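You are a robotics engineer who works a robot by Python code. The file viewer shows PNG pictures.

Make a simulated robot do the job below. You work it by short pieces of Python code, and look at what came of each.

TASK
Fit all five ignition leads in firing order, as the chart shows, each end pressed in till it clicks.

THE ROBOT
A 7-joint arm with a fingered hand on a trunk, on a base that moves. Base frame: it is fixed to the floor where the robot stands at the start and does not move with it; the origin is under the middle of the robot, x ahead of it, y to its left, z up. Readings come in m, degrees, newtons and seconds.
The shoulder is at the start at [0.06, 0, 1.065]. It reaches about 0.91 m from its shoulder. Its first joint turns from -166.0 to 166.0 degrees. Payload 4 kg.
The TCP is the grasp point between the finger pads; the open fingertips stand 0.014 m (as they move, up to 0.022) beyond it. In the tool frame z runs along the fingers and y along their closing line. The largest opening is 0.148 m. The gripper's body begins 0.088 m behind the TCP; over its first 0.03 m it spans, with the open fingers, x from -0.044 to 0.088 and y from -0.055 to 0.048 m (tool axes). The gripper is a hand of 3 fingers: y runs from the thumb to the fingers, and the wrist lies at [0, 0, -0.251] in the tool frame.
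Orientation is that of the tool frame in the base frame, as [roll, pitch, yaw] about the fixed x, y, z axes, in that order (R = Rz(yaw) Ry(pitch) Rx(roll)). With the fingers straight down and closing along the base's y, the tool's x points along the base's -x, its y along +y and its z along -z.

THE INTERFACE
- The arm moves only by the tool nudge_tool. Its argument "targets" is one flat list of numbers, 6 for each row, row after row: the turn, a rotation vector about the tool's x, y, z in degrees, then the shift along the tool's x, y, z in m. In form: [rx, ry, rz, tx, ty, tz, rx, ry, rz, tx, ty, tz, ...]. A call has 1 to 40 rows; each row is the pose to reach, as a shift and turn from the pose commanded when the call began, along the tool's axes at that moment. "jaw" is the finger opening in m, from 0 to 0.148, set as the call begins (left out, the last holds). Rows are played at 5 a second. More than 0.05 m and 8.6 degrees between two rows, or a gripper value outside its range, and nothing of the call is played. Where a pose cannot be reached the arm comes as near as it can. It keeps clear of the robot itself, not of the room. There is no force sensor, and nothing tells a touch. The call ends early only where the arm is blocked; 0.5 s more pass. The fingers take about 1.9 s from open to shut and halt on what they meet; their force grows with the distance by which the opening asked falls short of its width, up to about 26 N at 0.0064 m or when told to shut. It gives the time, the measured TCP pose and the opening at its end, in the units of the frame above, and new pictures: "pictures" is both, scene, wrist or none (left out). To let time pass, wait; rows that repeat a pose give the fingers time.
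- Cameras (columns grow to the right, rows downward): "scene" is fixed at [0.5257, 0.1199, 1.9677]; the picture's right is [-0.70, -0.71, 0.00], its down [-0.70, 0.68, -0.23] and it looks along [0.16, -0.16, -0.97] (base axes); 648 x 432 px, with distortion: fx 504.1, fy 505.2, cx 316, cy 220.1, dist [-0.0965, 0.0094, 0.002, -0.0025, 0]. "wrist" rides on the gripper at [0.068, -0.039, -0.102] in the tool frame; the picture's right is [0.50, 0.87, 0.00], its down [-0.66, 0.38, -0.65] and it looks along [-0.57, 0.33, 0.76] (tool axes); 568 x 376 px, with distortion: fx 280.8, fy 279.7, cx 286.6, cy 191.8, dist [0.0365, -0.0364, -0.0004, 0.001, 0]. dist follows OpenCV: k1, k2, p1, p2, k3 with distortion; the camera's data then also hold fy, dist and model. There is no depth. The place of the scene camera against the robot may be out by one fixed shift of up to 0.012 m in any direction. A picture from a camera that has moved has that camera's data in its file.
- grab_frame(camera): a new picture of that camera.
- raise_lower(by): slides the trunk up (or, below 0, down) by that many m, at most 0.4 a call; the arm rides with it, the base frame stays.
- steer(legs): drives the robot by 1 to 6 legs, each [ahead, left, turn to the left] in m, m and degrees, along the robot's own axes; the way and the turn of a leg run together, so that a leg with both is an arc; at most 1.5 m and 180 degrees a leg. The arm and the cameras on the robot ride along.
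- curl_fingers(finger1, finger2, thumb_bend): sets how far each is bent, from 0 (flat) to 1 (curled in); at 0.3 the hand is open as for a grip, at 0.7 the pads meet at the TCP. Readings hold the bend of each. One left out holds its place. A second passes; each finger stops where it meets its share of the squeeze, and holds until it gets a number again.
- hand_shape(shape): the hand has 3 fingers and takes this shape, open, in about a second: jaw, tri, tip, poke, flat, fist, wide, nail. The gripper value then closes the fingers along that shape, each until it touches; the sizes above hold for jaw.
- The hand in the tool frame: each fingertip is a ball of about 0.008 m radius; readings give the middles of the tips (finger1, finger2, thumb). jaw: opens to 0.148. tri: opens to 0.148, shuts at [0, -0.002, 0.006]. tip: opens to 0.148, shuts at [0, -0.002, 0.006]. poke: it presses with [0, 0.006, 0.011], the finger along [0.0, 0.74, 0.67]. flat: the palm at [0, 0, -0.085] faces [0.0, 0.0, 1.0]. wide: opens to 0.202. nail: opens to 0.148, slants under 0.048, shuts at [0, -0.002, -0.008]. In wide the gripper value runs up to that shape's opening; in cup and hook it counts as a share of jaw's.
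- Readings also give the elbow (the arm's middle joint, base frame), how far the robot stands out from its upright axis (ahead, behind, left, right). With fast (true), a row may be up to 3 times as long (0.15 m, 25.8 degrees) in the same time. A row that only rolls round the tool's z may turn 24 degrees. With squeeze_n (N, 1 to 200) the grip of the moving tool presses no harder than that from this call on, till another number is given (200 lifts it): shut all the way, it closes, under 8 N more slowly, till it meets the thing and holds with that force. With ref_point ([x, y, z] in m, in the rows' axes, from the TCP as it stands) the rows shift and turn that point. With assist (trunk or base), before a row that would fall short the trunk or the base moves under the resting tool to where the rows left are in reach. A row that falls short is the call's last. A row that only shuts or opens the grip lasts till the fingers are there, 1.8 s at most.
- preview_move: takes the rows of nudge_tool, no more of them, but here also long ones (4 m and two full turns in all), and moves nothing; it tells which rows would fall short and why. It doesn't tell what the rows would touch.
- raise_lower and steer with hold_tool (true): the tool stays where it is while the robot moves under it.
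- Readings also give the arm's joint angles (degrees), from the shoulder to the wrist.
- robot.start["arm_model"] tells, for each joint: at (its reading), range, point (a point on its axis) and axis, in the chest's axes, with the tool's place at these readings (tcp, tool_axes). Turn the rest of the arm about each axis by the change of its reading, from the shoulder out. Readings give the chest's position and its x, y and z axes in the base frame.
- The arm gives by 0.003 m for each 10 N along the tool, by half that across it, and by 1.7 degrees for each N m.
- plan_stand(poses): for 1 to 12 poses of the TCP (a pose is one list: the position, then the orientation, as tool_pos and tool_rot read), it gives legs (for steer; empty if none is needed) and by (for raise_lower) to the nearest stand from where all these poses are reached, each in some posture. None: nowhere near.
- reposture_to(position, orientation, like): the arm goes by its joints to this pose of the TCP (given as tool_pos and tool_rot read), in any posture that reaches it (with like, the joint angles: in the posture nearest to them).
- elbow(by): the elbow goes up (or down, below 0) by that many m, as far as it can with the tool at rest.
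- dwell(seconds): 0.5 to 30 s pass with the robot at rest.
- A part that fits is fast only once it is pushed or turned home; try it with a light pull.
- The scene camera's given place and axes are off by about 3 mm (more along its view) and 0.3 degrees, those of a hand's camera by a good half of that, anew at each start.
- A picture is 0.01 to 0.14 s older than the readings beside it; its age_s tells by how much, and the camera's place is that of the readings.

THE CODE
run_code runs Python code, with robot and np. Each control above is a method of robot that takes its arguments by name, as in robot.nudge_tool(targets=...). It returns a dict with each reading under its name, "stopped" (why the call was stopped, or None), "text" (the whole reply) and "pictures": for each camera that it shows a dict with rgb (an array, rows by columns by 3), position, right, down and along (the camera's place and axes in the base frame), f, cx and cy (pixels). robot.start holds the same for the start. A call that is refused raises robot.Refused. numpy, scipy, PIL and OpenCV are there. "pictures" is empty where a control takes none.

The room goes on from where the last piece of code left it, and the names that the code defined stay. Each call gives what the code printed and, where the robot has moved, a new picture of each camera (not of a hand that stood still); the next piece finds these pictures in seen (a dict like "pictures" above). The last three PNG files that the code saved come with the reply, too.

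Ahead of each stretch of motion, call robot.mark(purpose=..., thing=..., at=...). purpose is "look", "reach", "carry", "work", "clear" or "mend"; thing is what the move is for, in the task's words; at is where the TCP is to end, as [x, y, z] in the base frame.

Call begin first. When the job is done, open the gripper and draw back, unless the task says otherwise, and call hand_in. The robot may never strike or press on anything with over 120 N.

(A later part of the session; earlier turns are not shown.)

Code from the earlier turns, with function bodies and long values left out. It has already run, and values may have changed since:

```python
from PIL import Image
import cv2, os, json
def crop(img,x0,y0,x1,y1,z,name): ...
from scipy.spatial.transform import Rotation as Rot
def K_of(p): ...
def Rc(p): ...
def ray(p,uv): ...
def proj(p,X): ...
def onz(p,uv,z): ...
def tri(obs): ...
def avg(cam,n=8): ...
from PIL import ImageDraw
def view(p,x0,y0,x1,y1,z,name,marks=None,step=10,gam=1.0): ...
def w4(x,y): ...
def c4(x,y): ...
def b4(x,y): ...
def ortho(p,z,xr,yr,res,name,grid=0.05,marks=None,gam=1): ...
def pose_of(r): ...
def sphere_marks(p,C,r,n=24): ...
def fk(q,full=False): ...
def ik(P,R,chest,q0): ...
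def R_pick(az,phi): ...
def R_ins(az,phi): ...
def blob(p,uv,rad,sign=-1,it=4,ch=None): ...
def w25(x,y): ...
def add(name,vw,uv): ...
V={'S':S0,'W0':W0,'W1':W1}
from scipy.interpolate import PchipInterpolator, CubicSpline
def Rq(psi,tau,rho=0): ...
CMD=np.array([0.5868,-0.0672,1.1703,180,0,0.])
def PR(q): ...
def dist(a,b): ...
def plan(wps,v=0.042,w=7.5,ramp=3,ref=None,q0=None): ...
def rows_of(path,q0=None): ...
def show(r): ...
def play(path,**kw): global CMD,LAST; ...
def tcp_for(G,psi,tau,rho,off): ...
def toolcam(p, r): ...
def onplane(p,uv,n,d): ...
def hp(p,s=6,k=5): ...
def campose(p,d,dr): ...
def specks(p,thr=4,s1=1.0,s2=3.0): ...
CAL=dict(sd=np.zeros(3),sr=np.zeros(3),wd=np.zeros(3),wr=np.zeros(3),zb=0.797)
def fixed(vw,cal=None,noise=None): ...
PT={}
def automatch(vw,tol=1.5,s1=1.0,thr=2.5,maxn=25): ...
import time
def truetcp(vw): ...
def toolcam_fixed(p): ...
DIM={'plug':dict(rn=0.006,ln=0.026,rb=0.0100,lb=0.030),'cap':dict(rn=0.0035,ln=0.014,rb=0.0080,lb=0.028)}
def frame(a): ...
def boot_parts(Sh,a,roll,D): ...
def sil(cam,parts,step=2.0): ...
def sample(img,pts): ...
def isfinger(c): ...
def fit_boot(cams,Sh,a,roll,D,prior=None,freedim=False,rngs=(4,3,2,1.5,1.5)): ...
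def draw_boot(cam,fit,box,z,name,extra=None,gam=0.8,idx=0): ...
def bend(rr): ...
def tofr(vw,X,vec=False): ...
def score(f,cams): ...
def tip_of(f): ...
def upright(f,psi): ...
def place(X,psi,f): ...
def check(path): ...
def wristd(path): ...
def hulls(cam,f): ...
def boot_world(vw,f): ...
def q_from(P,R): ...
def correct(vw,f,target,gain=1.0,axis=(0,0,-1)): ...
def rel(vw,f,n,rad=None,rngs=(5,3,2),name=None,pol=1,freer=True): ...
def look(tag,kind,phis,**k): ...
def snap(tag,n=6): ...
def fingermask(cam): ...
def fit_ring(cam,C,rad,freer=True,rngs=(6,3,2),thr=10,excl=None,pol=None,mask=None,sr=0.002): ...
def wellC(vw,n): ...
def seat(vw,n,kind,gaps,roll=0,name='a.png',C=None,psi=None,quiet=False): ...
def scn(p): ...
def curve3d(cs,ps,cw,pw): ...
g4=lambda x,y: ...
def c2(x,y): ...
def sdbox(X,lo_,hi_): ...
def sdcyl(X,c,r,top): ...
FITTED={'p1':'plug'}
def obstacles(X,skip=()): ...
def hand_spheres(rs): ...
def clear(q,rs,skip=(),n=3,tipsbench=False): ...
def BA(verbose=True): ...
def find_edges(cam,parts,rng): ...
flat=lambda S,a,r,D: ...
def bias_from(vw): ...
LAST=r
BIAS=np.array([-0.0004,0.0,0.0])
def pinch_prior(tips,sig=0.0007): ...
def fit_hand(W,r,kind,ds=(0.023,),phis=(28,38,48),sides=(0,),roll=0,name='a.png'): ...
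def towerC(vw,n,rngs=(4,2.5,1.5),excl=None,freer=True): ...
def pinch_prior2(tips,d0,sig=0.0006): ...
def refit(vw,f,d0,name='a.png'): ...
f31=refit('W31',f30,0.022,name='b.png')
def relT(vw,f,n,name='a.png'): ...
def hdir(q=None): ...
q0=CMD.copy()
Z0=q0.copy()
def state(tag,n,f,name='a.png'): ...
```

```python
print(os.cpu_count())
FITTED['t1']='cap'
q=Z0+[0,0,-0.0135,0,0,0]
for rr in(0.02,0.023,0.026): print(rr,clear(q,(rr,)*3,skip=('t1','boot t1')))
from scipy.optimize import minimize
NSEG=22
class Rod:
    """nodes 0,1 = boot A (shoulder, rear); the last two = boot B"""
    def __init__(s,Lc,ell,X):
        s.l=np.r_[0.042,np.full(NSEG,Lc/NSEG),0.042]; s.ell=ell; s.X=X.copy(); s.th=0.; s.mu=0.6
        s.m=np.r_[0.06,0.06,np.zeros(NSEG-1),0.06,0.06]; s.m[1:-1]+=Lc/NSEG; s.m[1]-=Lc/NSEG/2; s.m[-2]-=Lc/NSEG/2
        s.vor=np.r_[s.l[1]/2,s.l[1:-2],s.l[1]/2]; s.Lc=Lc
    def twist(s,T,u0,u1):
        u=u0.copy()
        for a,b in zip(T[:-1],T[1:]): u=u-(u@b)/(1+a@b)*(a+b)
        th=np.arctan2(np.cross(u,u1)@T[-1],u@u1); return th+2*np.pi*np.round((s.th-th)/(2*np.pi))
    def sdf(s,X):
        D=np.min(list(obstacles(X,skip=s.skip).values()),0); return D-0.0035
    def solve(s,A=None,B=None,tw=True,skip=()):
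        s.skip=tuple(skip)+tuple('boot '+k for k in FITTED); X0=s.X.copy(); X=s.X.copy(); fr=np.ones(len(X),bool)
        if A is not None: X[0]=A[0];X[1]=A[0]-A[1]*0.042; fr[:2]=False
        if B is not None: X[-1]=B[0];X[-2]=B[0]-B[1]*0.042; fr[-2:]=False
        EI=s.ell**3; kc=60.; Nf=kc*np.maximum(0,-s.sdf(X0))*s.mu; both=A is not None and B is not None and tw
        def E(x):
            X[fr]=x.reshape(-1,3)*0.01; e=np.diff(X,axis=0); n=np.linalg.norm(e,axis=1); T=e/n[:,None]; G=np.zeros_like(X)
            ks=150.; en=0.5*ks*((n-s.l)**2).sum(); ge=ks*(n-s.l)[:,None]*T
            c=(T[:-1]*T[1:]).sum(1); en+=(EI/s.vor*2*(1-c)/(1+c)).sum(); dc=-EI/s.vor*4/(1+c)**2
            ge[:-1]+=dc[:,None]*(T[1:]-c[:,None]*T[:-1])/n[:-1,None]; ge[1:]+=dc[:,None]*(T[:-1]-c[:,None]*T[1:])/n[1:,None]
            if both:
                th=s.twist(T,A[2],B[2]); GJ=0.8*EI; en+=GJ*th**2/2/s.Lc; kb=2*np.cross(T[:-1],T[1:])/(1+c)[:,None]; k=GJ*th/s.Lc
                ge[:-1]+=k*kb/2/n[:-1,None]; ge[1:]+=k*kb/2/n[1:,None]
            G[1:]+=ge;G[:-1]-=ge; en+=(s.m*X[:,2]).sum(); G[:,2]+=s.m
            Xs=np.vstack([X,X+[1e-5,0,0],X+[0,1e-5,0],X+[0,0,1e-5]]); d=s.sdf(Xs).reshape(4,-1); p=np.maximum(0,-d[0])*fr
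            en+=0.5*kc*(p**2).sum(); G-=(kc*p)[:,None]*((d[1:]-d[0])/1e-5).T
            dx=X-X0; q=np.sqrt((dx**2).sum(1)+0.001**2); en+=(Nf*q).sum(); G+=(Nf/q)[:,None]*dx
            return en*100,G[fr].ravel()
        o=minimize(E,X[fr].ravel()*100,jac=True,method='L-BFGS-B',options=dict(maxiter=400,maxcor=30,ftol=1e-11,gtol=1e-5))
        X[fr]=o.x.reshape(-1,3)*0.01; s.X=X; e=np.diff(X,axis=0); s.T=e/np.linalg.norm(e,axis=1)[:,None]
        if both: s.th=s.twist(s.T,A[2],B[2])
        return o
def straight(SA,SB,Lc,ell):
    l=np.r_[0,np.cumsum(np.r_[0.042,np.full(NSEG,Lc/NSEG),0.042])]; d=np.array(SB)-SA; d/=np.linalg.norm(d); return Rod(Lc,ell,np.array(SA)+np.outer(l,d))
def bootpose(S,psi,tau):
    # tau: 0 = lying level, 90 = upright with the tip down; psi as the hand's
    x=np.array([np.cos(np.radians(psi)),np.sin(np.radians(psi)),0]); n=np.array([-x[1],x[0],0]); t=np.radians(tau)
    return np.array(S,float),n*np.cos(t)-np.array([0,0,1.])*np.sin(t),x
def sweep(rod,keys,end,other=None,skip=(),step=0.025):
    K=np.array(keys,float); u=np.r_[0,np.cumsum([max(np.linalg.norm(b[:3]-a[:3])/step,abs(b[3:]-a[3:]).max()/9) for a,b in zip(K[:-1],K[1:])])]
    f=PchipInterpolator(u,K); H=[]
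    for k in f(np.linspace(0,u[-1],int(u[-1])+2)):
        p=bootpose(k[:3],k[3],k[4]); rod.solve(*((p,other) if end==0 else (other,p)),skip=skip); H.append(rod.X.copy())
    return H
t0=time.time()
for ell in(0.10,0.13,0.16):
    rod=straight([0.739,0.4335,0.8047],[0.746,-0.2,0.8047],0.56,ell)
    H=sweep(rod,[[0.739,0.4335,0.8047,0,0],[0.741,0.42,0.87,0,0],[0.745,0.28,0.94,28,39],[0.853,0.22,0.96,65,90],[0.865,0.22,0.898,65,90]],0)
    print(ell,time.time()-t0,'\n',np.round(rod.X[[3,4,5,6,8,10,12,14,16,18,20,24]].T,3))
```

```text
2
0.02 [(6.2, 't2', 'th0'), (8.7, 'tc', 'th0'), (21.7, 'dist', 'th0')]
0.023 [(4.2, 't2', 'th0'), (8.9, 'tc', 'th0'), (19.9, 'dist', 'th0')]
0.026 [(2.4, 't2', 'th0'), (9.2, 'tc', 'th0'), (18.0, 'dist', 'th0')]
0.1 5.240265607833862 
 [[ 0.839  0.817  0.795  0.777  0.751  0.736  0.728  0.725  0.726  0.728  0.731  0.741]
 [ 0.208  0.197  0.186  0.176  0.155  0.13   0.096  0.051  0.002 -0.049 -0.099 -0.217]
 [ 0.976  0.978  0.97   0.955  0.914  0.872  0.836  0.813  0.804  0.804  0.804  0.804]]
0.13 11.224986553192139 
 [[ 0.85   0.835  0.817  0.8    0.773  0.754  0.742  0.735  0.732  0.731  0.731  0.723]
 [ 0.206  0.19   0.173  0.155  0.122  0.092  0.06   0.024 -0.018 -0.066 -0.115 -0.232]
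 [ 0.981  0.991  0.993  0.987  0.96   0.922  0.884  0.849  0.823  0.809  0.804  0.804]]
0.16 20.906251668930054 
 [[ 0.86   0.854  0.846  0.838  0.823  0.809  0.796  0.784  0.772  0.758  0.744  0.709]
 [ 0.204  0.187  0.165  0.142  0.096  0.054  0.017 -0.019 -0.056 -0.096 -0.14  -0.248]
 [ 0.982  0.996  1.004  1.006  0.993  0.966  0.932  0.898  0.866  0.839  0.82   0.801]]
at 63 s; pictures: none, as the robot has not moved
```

```python
ELL=0.153
def drawrods(sets,name):
    W_,H_=1300,1000; im=Image.new('RGB',(W_,H_),(235,235,235)); d=ImageDraw.Draw(im); k=950
    top=lambda p:((0.65-p[1])*k,(1.15-p[0])*k); fr=lambda p:((0.65-p[1])*k,H_-10-(p[2]-0.78)*k*0.8)
    d.rectangle([top((0.9,0.55)),top((0.51,-0.62))],outline=(120,90,50)); d.rectangle([top((0.912,0.264)),top((0.805,-0.09))],fill=(170,170,170)); d.line([top((0.96,0.18)),top((0.945,-0.29))],fill=(0,0,0))
    d.line([fr((0,0.55,0.801)),fr((0,-0.62,0.801))],fill=(120,90,50))
    for n in('p1','p2','p3','p4','t1','t2','t3','t4','tc','co'):
        for f in(top,fr): x,y=f(PT[n]); d.ellipse([x-8,y-8,x+8,y+8],outline=(0,0,0)); d.text((x+9,y),n,fill=(0,0,0))
    for X,col,w in sets:
        for f in(top,fr): d.line([f(p) for p in X],fill=col,width=w)
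    im.save(name)
def moment(rod,end):
    T=rod.T; a,b=(T[0],T[1]) if end==0 else (-T[-1],-T[-2]); return np.round((b-a*(a@b))/rod.vor[0],1)
def second(rod,end,other,S,psi0,psiF,via,skip):
    X=rod.X; Sh=X[0] if end==0 else X[-1]; a=-rod.T[0] if end==0 else rod.T[-1]
    az=np.degrees(np.arctan2(a[1],a[0]))-90; az+=360*np.round((psi0-az)/360)
    p=bootpose(Sh,az,0); A,B=(p,other) if end==0 else (other,p)
    # no twist at the start: the free end has rolled
    rod.th=0; th=rod.twist(rod.T,A[2],B[2]); other=list(other)
    other[2]=Rot.from_rotvec((-other[1] if end==1 else -other[1])*th*(1 if end==1 else 1)).apply(other[2])
    A,B=(p,other) if end==0 else (other,p); rod.th=0; t2=rod.twist(rod.T,A[2],B[2])
    if abs(t2)>0.05:
        other[2]=Rot.from_rotvec(other[1]*2*th).apply(other[2]); A,B=(p,other) if end==0 else (other,p); t2=rod.twist(rod.T,A[2],B[2])
    rod.th=t2
    keys=[[*Sh,az,0],[*(Sh+[0,0,0.06]),az,3]]+[[*v[:3],az+(psiF-az)*v[3],v[4]] for v in via]+[[*(S+[-0.012,0,0.05]),psiF,90],[*S,psiF,90]]
    H=sweep(rod,keys,end,tuple(other),skip=skip); print('az',round(az),'twist',round(np.degrees(rod.th)),'bend at held end',moment(rod,end),'apex',rod.X[:,2].max().round(3)); return H
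t0=time.time()
rod=straight([0.739,0.4335,0.8047],[0.746,-0.2,0.8047],0.56,ELL)
H=sweep(rod,[[0.739,0.4335,0.8047,0,0],[0.741,0.42,0.87,0,0],[0.745,0.28,0.94,28,39],[0.853,0.22,0.96,65,90],[*PT['p1'],65,90]],0); print(moment(rod,0))
H=second(rod,1,bootpose(PT['p1'],65,90),PT['t1'],170,82,[[0.765,-0.205,0.955,0.45,50]],())
XA=rod.X.copy()
rod=straight([0.646,0.111,0.8047],[0.622,-0.53,0.8047],0.56,ELL)
H1=sweep(rod,[[0.646,0.111,0.8047,0,0],[0.648,0.10,0.87,0,0],[0.74,0.06,0.95,35,40],[0.847,0.044,0.96,75,90],[*PT['p3'],75,90]],0); print(rod.X[-1],rod.T[-1],moment(rod,0)); XC1=rod.X.copy()
H2=second(rod,1,bootpose(PT['p3'],75,90),PT['t3'],170,100,[[0.76,-0.29,0.96,0.45,50]],())
XC=rod.X.copy()
drawrods([(XA,(200,0,0),4),(XC1,(0,150,0),2),(XC,(0,150,0),4)]+[(h,(150,200,150),1) for h in H1[::4]+H2[::4]],'a.png'); print(time.time()-t0)
```

```text
[ -5.1 -14.5   0. ]
az 162 twist 121 bend at held end [0.6 8.5 0. ] apex 1.089
[ 0.6747 -0.4392  0.8016] [-0.3559 -0.9331 -0.0513] [ -6.3 -16.5   0. ]
az 159 twist 107 bend at held end [-0.6  1.5  0. ] apex 1.136
44.102020502090454
at 63 s; pictures: a.png
```

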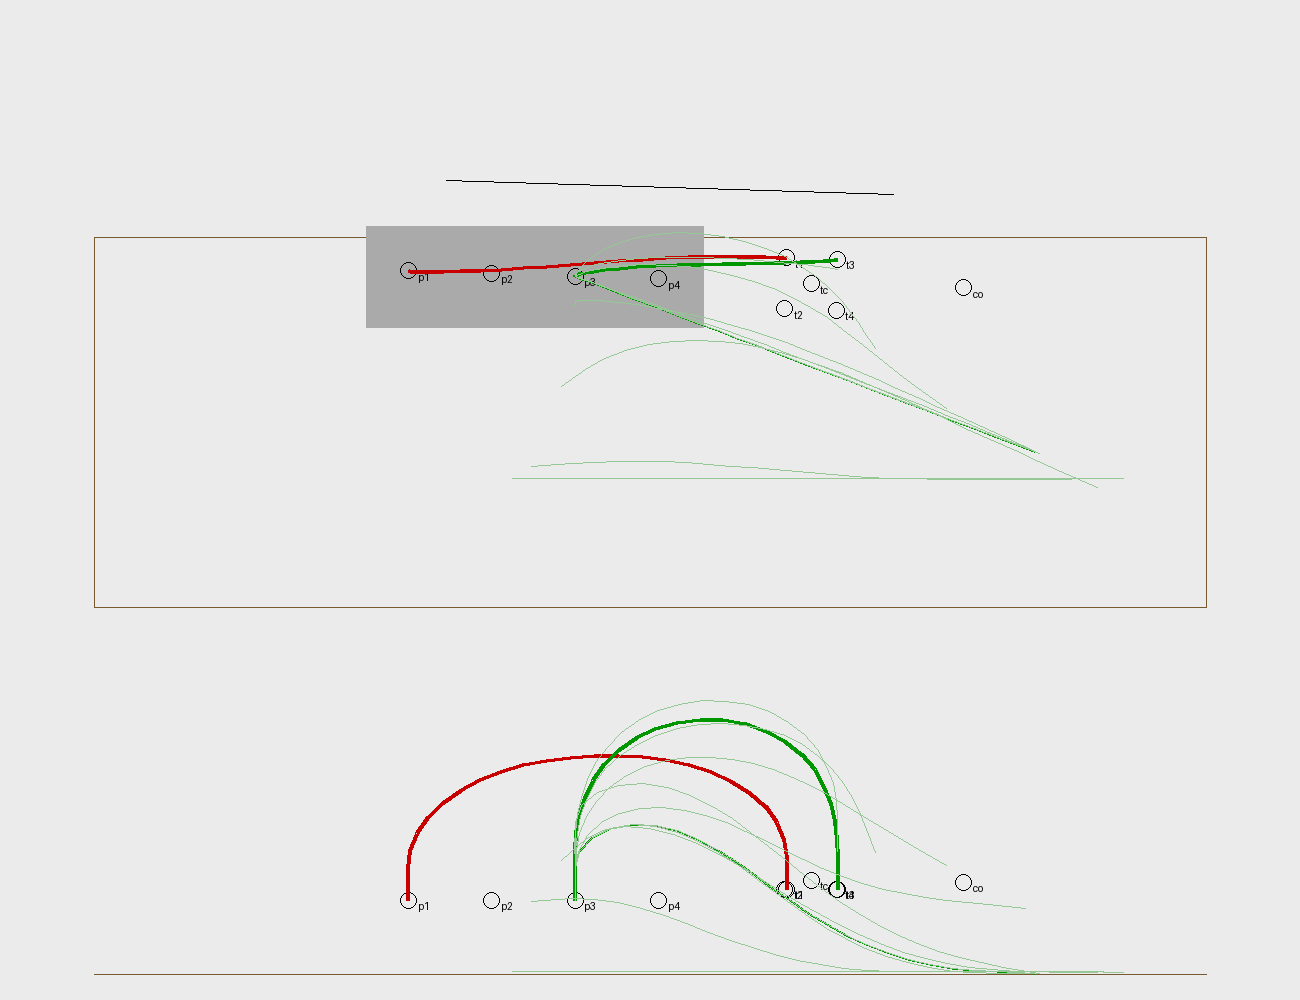

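```python
S35=avg('scene',4); view(S35,120,60,400,290,4,'a.png',marks=proj(scn(S35),XA))
t0=time.time(); sets=[(XA,(200,0,0),4),(XC,(0,150,0),4)]
# B: black end first, to plug 4
rod=straight([0.688,-0.492,0.8047],[0.7047,0.137,0.8047],0.56,ELL)
H1=sweep(rod,[[0.688,-0.492,0.8047,180,0],[0.688,-0.48,0.87,180,0],[0.73,-0.25,0.97,150,45],[0.835,-0.05,0.96,110,90],[*PT['p4'],105,90]],0); print('black first',rod.X[-1],rod.T[-1],moment(rod,0)); X1=rod.X.copy()
H2=second(rod,1,bootpose(PT['p4'],105,90),PT['t4'],10,90,[[0.62,0.22,0.96,0.3,40],[0.58,-0.05,1.0,0.7,80],[0.70,-0.21,0.98,1,90]],())
drawrods(sets+[(X1,(0,0,200),2),(rod.X,(0,0,200),4)]+[(h,(150,150,220),1) for h in H1[::4]+H2[::4]],'b.png')
# B: cap end first, to tower 4
rod=straight([0.7047,0.137,0.8047],[0.688,-0.492,0.8047],0.56,ELL)
H1=sweep(rod,[[0.7047,0.137,0.8047,0,0],[0.7047,0.125,0.87,0,0],[0.73,-0.06,0.98,40,45],[0.80,-0.225,0.97,90,90],[*PT['t4'],90,90]],0); print('cap first',rod.X[-1],rod.T[-1],moment(rod,0)); X1=rod.X.copy()
drawrods(sets+[(X1,(0,0,200),2)]+[(h,(150,150,220),1) for h in H1[::4]],'c.png'); print(time.time()-t0)
```

```text
black first [0.5901 0.1897 0.8012] [-0.9886 -0.14   -0.0558] [ 2.4 13.6  0. ]
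az 98 twist 284 bend at held end [-3.2 -1.5  0. ] apex 1.151
cap first [ 0.655  -0.516   0.8028] [-0.649  -0.7607 -0.0064] [ 9.4 -5.6  0. ]
50.755396366119385
at 63 s; pictures: a.png, b.png, c.png
```

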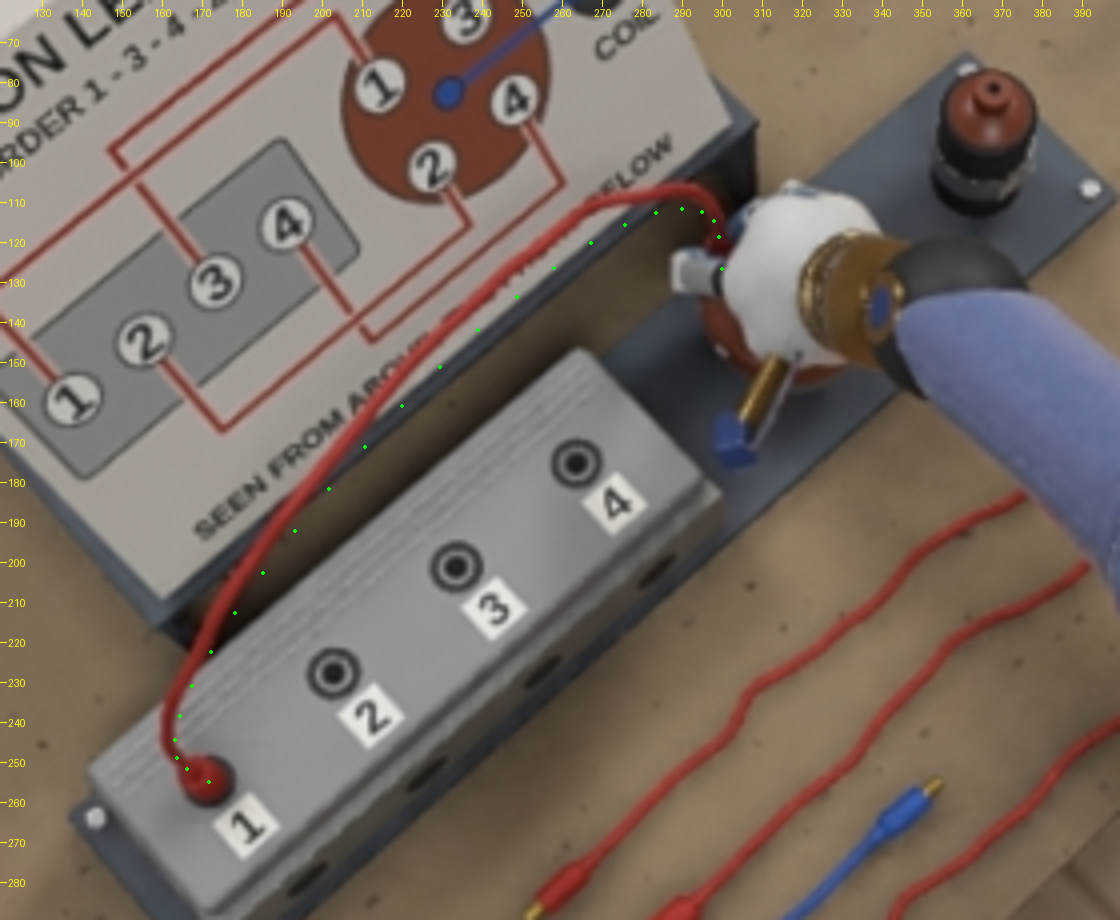

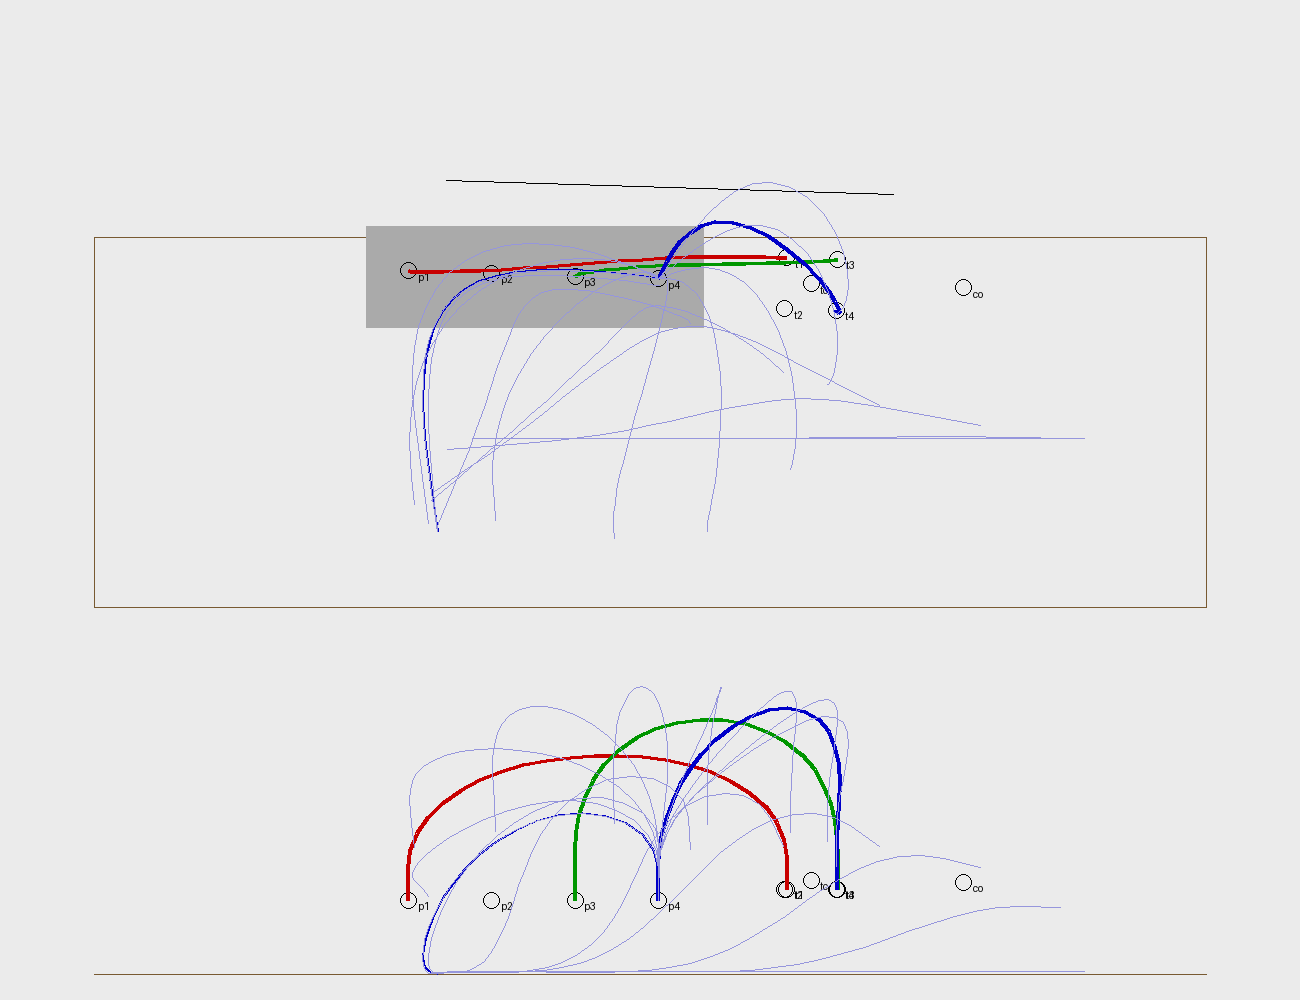

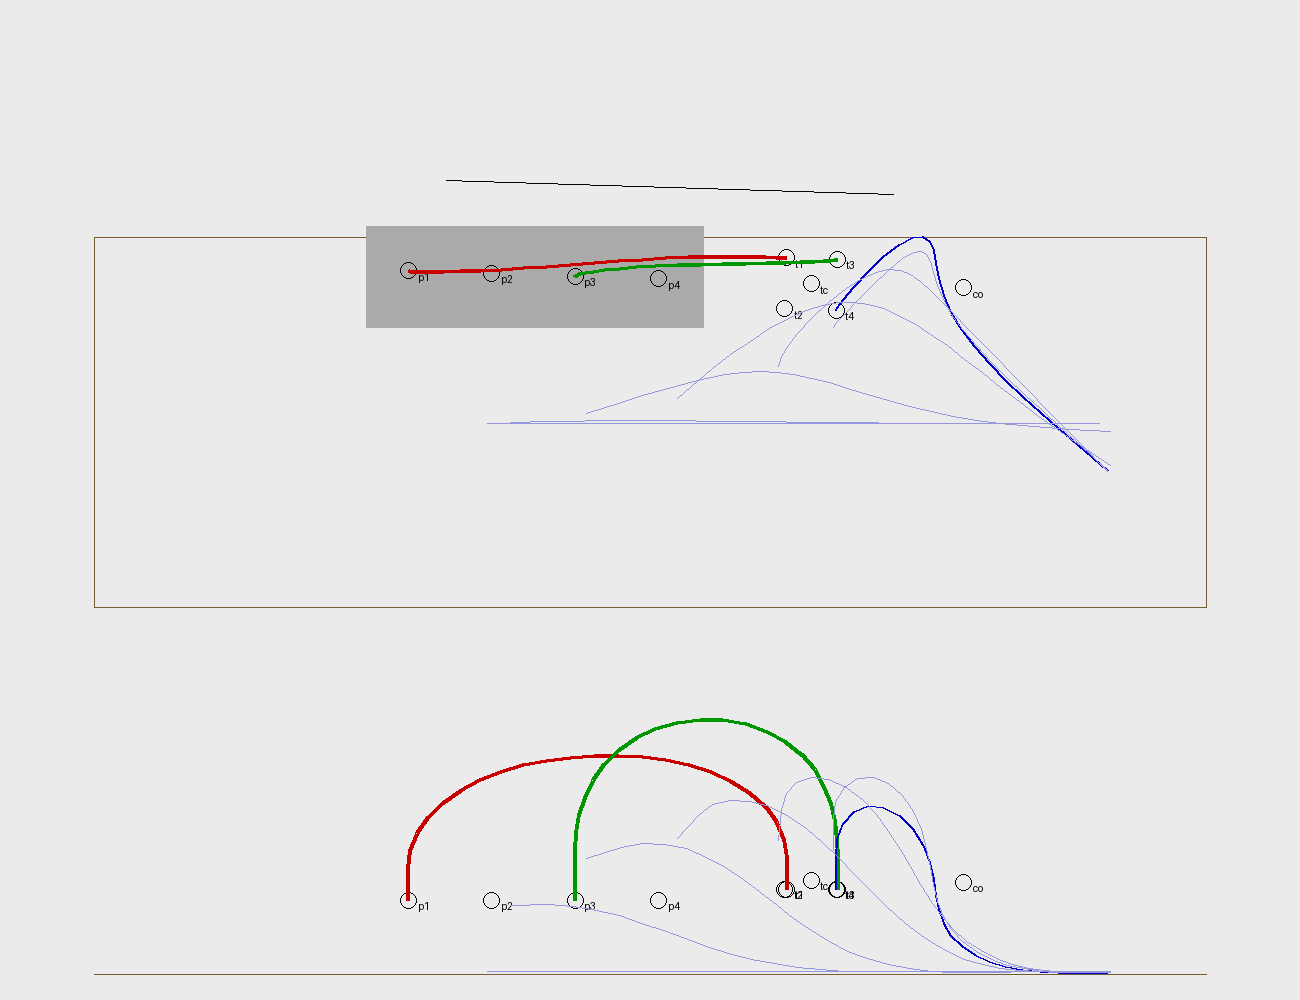

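```python
CABLES={'A':XA}
def dense(X,n=6):
    t=np.linspace(0,len(X)-1,(len(X)-1)*n+1); return np.c_[[np.interp(t,range(len(X)),X[:,k]) for k in range(3)]].T
def cableclear(q,rs,skip=()):
    P,R=PR(q); S,N=hand_spheres(rs); X=P+S[:,:3]@R.T; out=[]
    for k,C in CABLES.items():
        if k in skip: continue
        D=np.linalg.norm(X[:,None]-dense(C[1:-1])[None],axis=2).min(1)-S[:,3]-0.0035; i=D.argmin(); out.append((float(round(D[i]*1000,1)),k,N[i]))
    return sorted(out)
q0=Z0+[0,0,-0.014,0,0,0]
a=q0.copy(); a[:3]+=-0.035*hdir()+[0,0,0.03]
robot.mark(purpose='clear',thing='cap end of lead 1',at=list(a[:3]))
path=[q0]+list(plan([a],q0=q0,v=0.02,ramp=2)); print([clear(q,(0.022,)*3,n=1) for q in path])
r=play(path,jaw=0.029)
snap('W36',8); c=fixed('W36')
def ringpts(C,r,n=40): t=np.linspace(0,2*np.pi,n,endpoint=False); return np.array(C)+r*np.c_[np.cos(t),np.sin(t),0*t]
for n in('t2','tc'):
    C,rd,Y=towerC('W36',n); print(n,np.round((C-PT[n])*1000,1),rd,len(Y))
u=proj(c,PT['t1']).astype(int)
view(V['W36'],u[0]-70,max(u[1]-50,0),u[0]+70,u[1]+70,8,'a.png',gam=0.6,marks=proj(c,ringpts(PT['t1'],0.0105)))
```

```text
[[(0.7, 'boot t1', 'f10')], [(1.7, 'boot t1', 'f10')], [(9.1, 'boot t1', 'f10')], [(20.7, 'boot t1', 'f10')], [(27.4, 'boot t1', 'f10')]]
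t 64.4 stopped None pos [ 0.834  -0.1741  0.9717] err mm [-0.7 -0.8  1.1] rot err [-0.16 -0.09 -0.02] open 0.0296 bend [0.62, 0.62, 0.62] 
 tips [[0.0197, 0.0116, 0.0057], [-0.0201, 0.0107, 0.0059], [0.0002, -0.0228, 0.006]] 
 q [11.7, 25.4, -4.2, 105.8, 38.7, 14.1, -40.4] chest [0.1894, -0.0492, 1.0642]
t2 [ 0.5 -1.2  0. ] 0.004042182317024338 90
Traceback (most recent call last):
  File "code61", line 19, in <module>
    C,rd,Y=towerC('W36',n); print(n,np.round((C-PT[n])*1000,1),rd,len(Y))
           ~~~~~~^^^^^^^^^
  File "code53", line 4, in towerC
    c=fixed(vw); C,rd,Y=fit_ring(c,PT[n],0.0038,freer=freer,pol=1,rngs=rngs,thr=8,excl=excl,sr=0.0005); return C,rd,Y
                        ~~~~~~~~^^^^^^^^^^^^^^^^^^^^^^^^^^^^^^^^^^^^^^^^^^^^^^^^^^^^^^^^^^^^^^^^^^^^^^
  File "code31", line 25, in fit_ring
    x=least_squares(res,x,x_scale=0.001).x
      ~~~~~~~~~~~~~^^^^^^^^^^^^^^^^^^^^^
  File "code31", line 24, in res
    e=((proj(cam,pts(x))[I]-Y)*n[I]).sum(1)/0.4; return np.r_[e/(1+e**2)**.25,(x[2]-rad)/(sr if freer else 1e-6),(x[:2]-C[:2])/0.003]
        ~~~~~~~~~~~~~~~~~~~^~
ValueError: operands could not be broadcast together with shapes (0,2) (0,)
at 64 s; pictures: scene, wrist
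```

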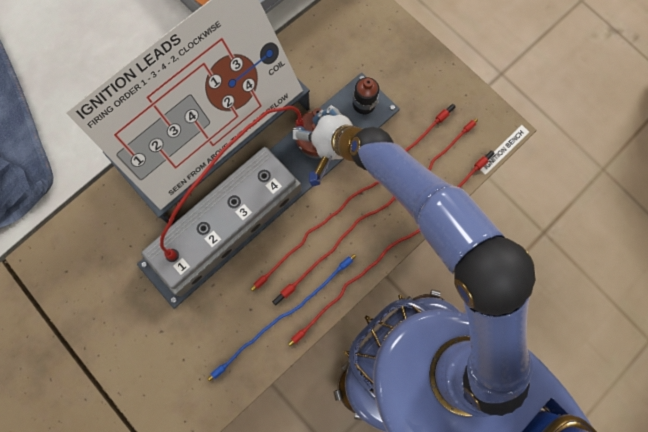

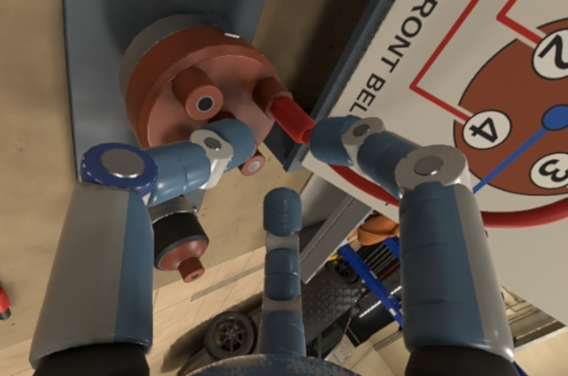

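```python
C2,rd,Y=towerC('W36','t2'); add('t2','W36',proj(c,C2))
C3,rd,Y=towerC('W36','t3',rngs=(2,1.5,1)); print(C3-PT['t3'],rd,len(Y)); add('t3','W36',proj(c,C3))
uvco=blob(V['W36'],proj(c,PT['co']),3,-1,ch=0); print(uvco,proj(c,PT['co']))
view(V['W36'],140,140,280,300,6,'b.png',gam=0.6,marks=list(Y)+[uvco])
print(automatch('W36',2.5,1.3,1.5)); BA()
c=fixed('W36')
o=seat('W36','t1','cap',(0.0005,0.002,0.004),C=PT['t1'],psi=82,name=None)
u=proj(c,PT['t1']).astype(int)
draw_boot(c,o[1],(u[0]-45,u[1]-35,u[0]+55,u[1]+60),10,'a.png',gam=0.6,extra=proj(c,ringpts(PT['t1'],0.0105)))
```

```text
[ 0.0006 -0.0016  0.    ] 0.0034051035354286593 90
[194.4719 276.2483] [193.6254 273.787 ]
8
{'sd': array([-2.3, -0.1, -3.9]), 'sr': array([ 0.4, -0.5, -1.6]), 'wd': array([ 0.5,  1.5, -1.9]), 'wr': array([-2.9, -0.6, -3.8]), 'zb': np.float64(801.7)} cost 31.450990545140844
S 71 rms 0.11 [0. 0. 0. 0. 0. 0.] []
W0 37 rms 0.11 [ 0.3 -0.1 -0.3  0.  -0.1  0.3] []
W1 32 rms 0.12 [-0.2 -0.6  0.5 -0.6 -0.2  0.8] []
W2 18 rms 0.07 [-0.3 -0.2 -0.3  0.1 -0.3  0. ] []
W3 7 rms 0.08 [-0.4 -0.4  0.2 -0.1 -0.   0.3] []
W7 6 rms 0.07 [ 1.   0.1  0.6 -0.3 -0.4 -0.2] []
W21 8 rms 0.04 [-0.1  0.3  0.6  0.  -0.1 -0.5] []
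W22 7 rms 0.11 [-0.4  0.2 -1.4  0.9  0.8 -0.2] []
W30 3 rms 0.01 [ 0.2 -0.1  0.3 -0.1 -0.1  0. ] []
W36 10 rms 0.04 [-0.2  0.7 -0.2  0.1 -0.1 -0.3] []
p1 [0.8649 0.2199 0.8978]
p2 [0.8623 0.1322 0.8978]
p3 [0.8593 0.0443 0.8978]
p4 [ 0.8565 -0.0437  0.8978]
t1 [ 0.8789 -0.178   0.9124]
t3 [ 0.8772 -0.2319  0.9124]
t4 [ 0.8236 -0.2306  0.9124]
t2 [ 0.8253 -0.1765  0.9124]
tc [ 0.8512 -0.204   0.9244]
W36 gap mm 1.6 axis [ 0.1408 -0.0916 -0.9858] off [-0.3  0.4] score 25.4 pinch-mouth [-32.2   2.1  61.6] C-map [0. 0. 0.] lag [-0.2 -0.6  1.2]
at 64 s; pictures: b.png, a.png
```

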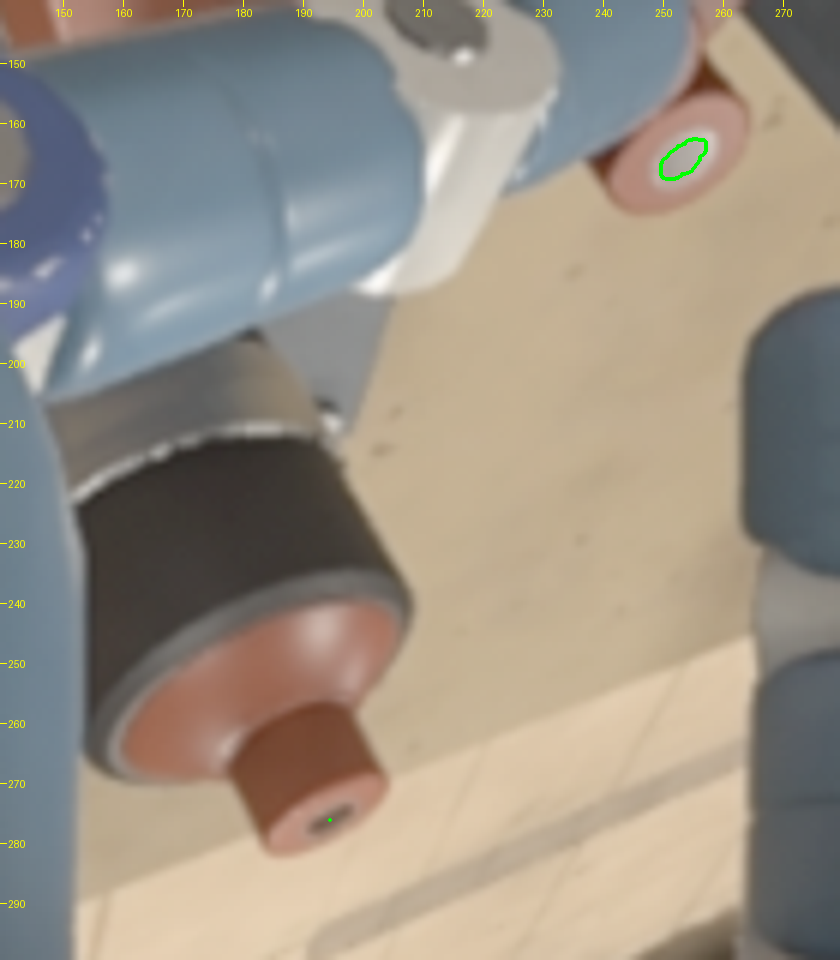

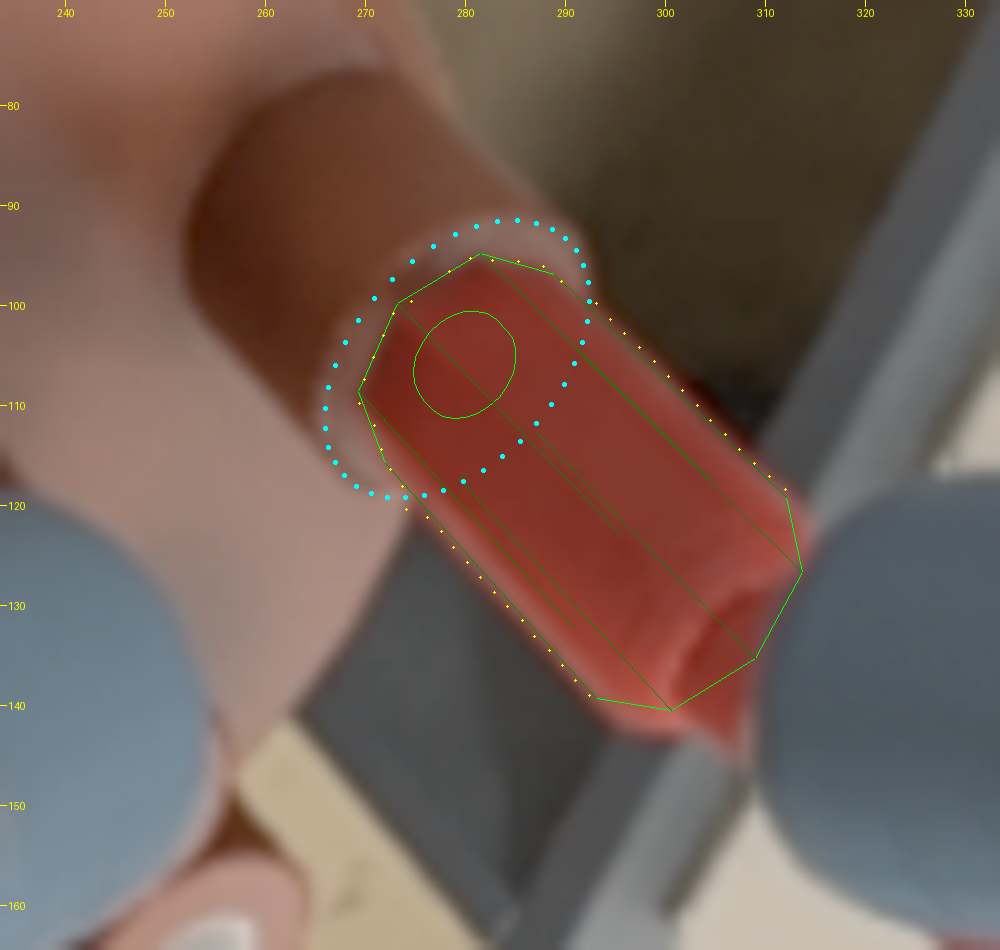

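```python
add('co','W36',uvco); BA(False); print(PT['co'])
DIM['cap']['rb']=0.0083
fC=fit_boot([fixed('W21'),fixed('W1')],np.array([0.646,0.110,CAL['zb']+0.0095]),[0.03,1,0],0,DIM['plug'],prior=flat,rngs=(3,2,1.5,1.5)); print(fC[:3],fC[5])
def azof(a): return np.degrees(np.arctan2(a[1],a[0]))
def pick_pose(f,psi,phi,back=0.0245,dz=0.0,r_=0.0225):
    G=f[0]-f[1]*back; G[2]=CAL['zb']+0.0088+dz
    return tcp_for(G-BIAS,psi,90-phi,0,[0,r_/2,0.006])
psi=azof(fC[1])-90
g=pick_pose(fC,psi,35); hov=g.copy(); hov[2]+=0.04; hov[:3]-=fC[1]*0.012
via=np.array([0.73,-0.09,0.99,50,-2,0])
path=plan([via,hov]); pv=check(path); print(min(clear(q,(0.026,)*3)[0] for q in path),min(cableclear(q,(0.026,)*3)[0] for q in path[2:]),clear(g,(0.0225,)*3))
robot.mark(purpose='reach',thing='plug boot of ignition lead 3',at=list(g[:3]))
if 'every row' in pv['text']:
    r=play(path,jaw=0.036); snap('W37'); print(automatch('W37',3,1.8,1.5)); BA(False)
    fC=fit_boot([fixed('W37'),fixed('W21')],fC[0],fC[1],0,DIM['plug'],prior=flat,rngs=(4,3,2,1.5)); print(fC[:3],fC[5],CAL['zb'],bias_from('W37'))
    draw_boot(fixed('W37'),fC,(230,60,390,220),7,'a.png')
```

```text
[ 0.8462 -0.3636  0.9243]
(array([0.6461, 0.1069, 0.8115]), array([ 0.0417,  0.9991, -0.0032]), np.float64(-0.22880917352850152)) [0.0561 0.1562 0.2995 0.1106 0.5427 1.3776 0.001  0.001  0.001  0.001 ]
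19 every row is in reach
(32.5, 't2', 'th0') (53.2, 'A', 'f11') [(12.5, 'bench', 'f12'), (71.5, 'cover', 'cam'), (78.4, 'head', 'cam')]
t 68.7 stopped None pos [0.6453 0.0719 0.8637] err mm [ 0.3 -0.1  0.5] rot err [-0.19  0.21 -0.11] open 0.0358 bend [0.6, 0.6, 0.6] 
 tips [[0.0233, 0.0128, 0.006], [-0.0216, 0.0129, 0.0064], [0.0, -0.0253, 0.0056]] 
 q [-6.7, 42.9, -22.5, 118.7, 76.4, 73.5, 19.4] chest [0.1894, -0.0492, 1.0644]
7
(array([0.6462, 0.1069, 0.8114]), array([ 0.0396,  0.9992, -0.0017]), np.float64(-0.12884754012326793)) [0.0487 0.0904 0.1096 0.091  0.1853 1.2198 0.001  0.001  0.001  0.001 ] 0.8014540789364218 [-0.0003 -0.0005  0.0013]
at 69 s; pictures: scene, wrist, a.png
```

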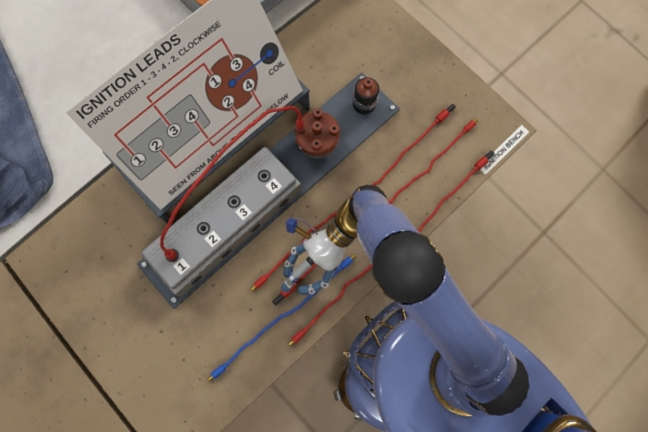

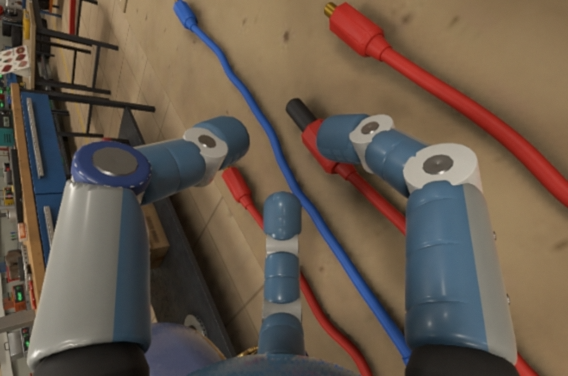

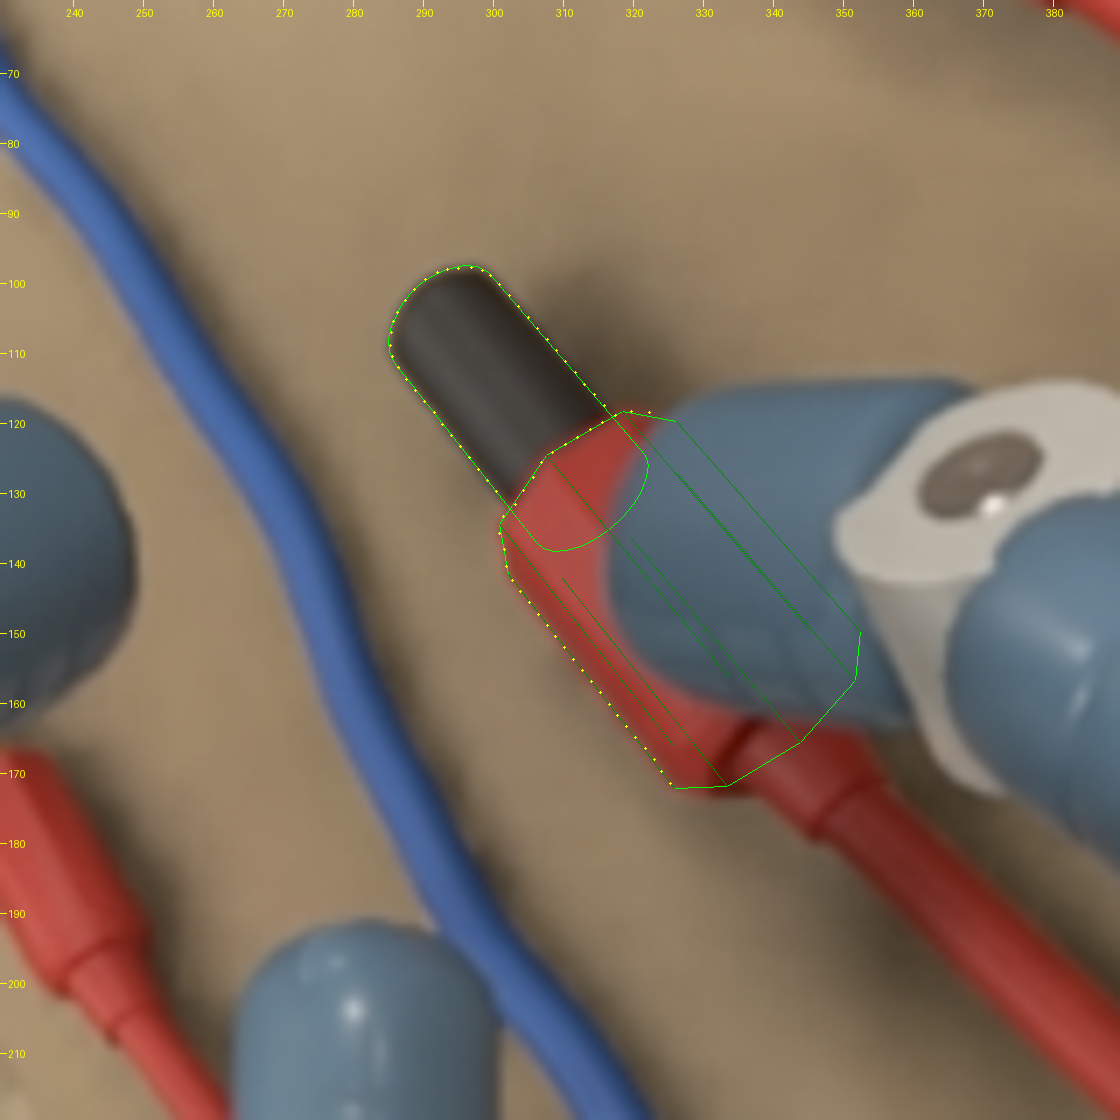

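```python
def grasp(f,kind,psi,phi,tag,vw,thumb=0.695,dz=-0.001,back=0.0245):
    global BIAS,LAST
    BIAS=bias_from(vw); jaw=0.029 if kind=='plug' else 0.0245
    g=pick_pose(f,psi,phi,back=back,dz=dz,r_=0.008+jaw/2); up=g.copy(); up[2]+=0.015
    r=play(plan([up,g],v=0.016,ramp=2),jaw=jaw)
    LAST=robot.curl_fingers(finger1=0.7,finger2=0.7,thumb_bend=thumb); show(LAST)
    snap(tag,4); return fit_hand(V[tag],LAST,kind,phis=(phi-4,phi+3),ds=(0.021,0.024),name='a.png')
f38=grasp(fC,'plug',azof(fC[1])-90,35,'W38','W37')
```

```text
t 69.9 stopped None pos [0.646  0.0841 0.8217] err mm [ 0.4 -0.4  1.1] rot err [ 0.2  -0.11  0.07] open 0.0286 bend [0.62, 0.62, 0.62] 
 tips [[0.0202, 0.011, 0.0061], [-0.0192, 0.0111, 0.0055], [0.0005, -0.0222, 0.0059]] 
 q [-6.0, 49.4, -19.3, 117.2, 80.8, 71.5, 14.5] chest [0.1894, -0.0492, 1.0644]
t 70.9 stopped None pos [0.6458 0.0829 0.8207] err mm [ 0.2 -1.6  0.1] rot err [ 0.1  -0.1  -0.13] open 0.0076 bend [0.63, 0.63, 0.69] 
 tips [[0.0143, 0.0067, 0.0101], [-0.0151, 0.0069, 0.0119], [-0.0006, -0.01, 0.0056]] 
 q [-6.0, 49.4, -19.4, 117.2, 80.7, 71.5, 14.5] chest [0.1894, -0.0494, 1.0644]
score 61.9 shoulder [ 0.0001 -0.0066  0.0286] axis [-0.0044 -0.5681  0.823 ] phi 34.6 side -0.3 roll 1.0 pinch->shoulder 22.1 off [ 0.6 -0.9 -0.6] sd [0.35 0.12 0.77 0.15 0.19]
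at 71 s; pictures: scene, wrist, a.png
```

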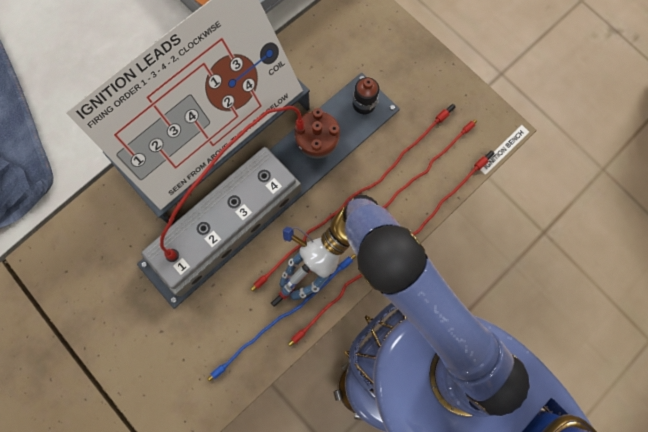

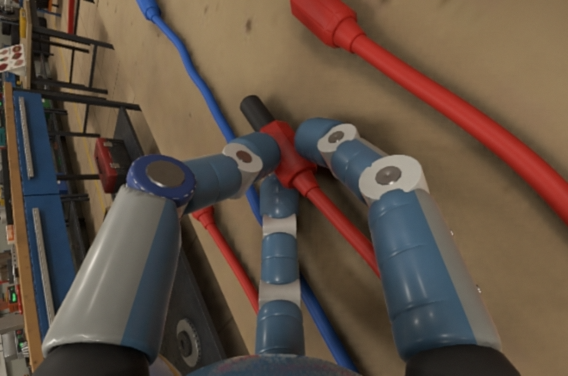

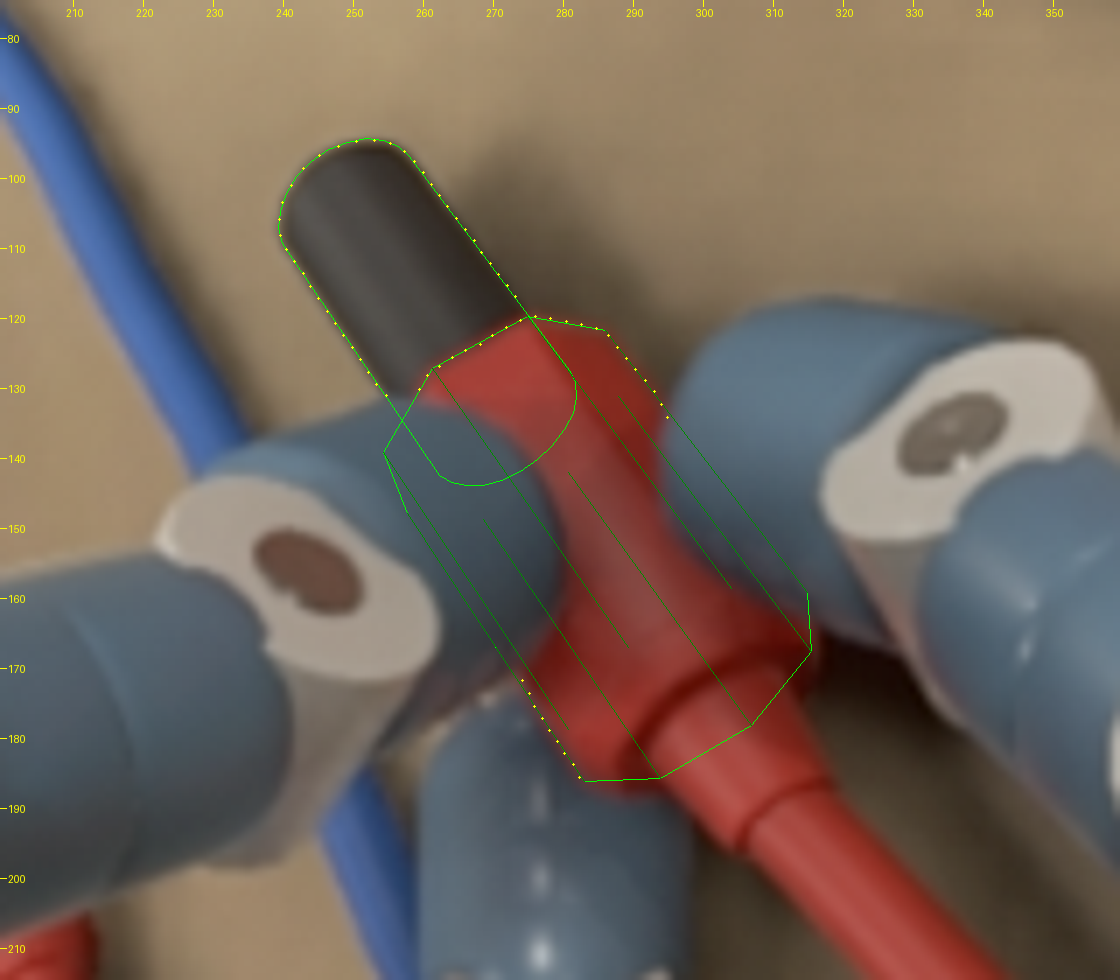

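```python
BIAS=np.array([-0.0004,0.0,0.0003])
def guess(f,dphi,dside):
    ph=np.arctan2(-f[1][1],f[1][2])+np.radians(dphi); sd=np.arcsin(f[1][0])+np.radians(dside)
    a=np.array([np.sin(sd),-np.sin(ph)*np.cos(sd),np.cos(ph)*np.cos(sd)]); M=f[0]-f[1]*0.0225
    return (M+a*0.0225,a,f[2],f[3])
fg=guess(f38,6,7)
T=tip_of(f38); tp0=CMD[:3]+Rq(*CMD[3:6])@T
h=place(PT['p3']+[0,0,0.012],72,fg); h2=place(PT['p3']+[-0.018,0.0,0.034],70,fg)
v1=tcp_for(tp0+[0.002,-0.008,0.05],0,51,0,T)
v2=tcp_for([0.73,0.075,0.925],36,8,0,T)
path=plan([v1,v2,h2,h],ref=T); pv=check(path); print(wristd(path).max(),min(clear(q,(0.017,0.017,0.010))[0] for q in path[2:]),min(cableclear(q,(0.017,0.017,0.01))[0] for q in path))
robot.mark(purpose='carry',thing='plug boot of ignition lead 3',at=list(h[:3]))
if 'every row' in pv['text']:
    r=play(path); snap('W39',4)
    f39=fit_hand(V['W39'],LAST,'plug',ds=(0.023,),phis=(30,40,50),sides=(0,10),name='b.png')
    o=rel('W39',f39,'p3',name='a.png')
```

```text
20 every row is in reach
0.546 (45.2, 'cover', 'th0') (38.9, 'A', 'f12')
t 75.5 stopped None pos [0.8491 0.0478 0.9621] err mm [-0.1 -0.2 -1. ] rot err [0.05 0.   0.2 ] open 0.006 bend [0.63, 0.63, 0.71] 
 tips [[0.0146, 0.0086, 0.0114], [-0.0158, 0.0078, 0.0115], [-0.0001, -0.0017, 0.0009]] 
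 q [-53.1, 40.4, -45.8, 98.0, -4.5, 21.6, 41.8] chest [0.1909, -0.0492, 1.0647]
score 73.9 shoulder [ 0.0036 -0.0097  0.0248] axis [ 0.1416 -0.8379  0.5271] phi 57.8 side 8.1 roll 1.9 pinch->shoulder 22.6 off [1.  1.1 1.5] sd [0.27 0.09 0.63 0.19 0.34]
p3 ring n 72 rad 14.85 tip-socket mm: by height [-8.7  4.3 13.7] by size [-8.4  3.9 13.3] by map [-9.   4.1 13.7] axis [-0.2699  0.1185 -0.9556]
at 76 s; pictures: scene, wrist, b.png, a.png
```

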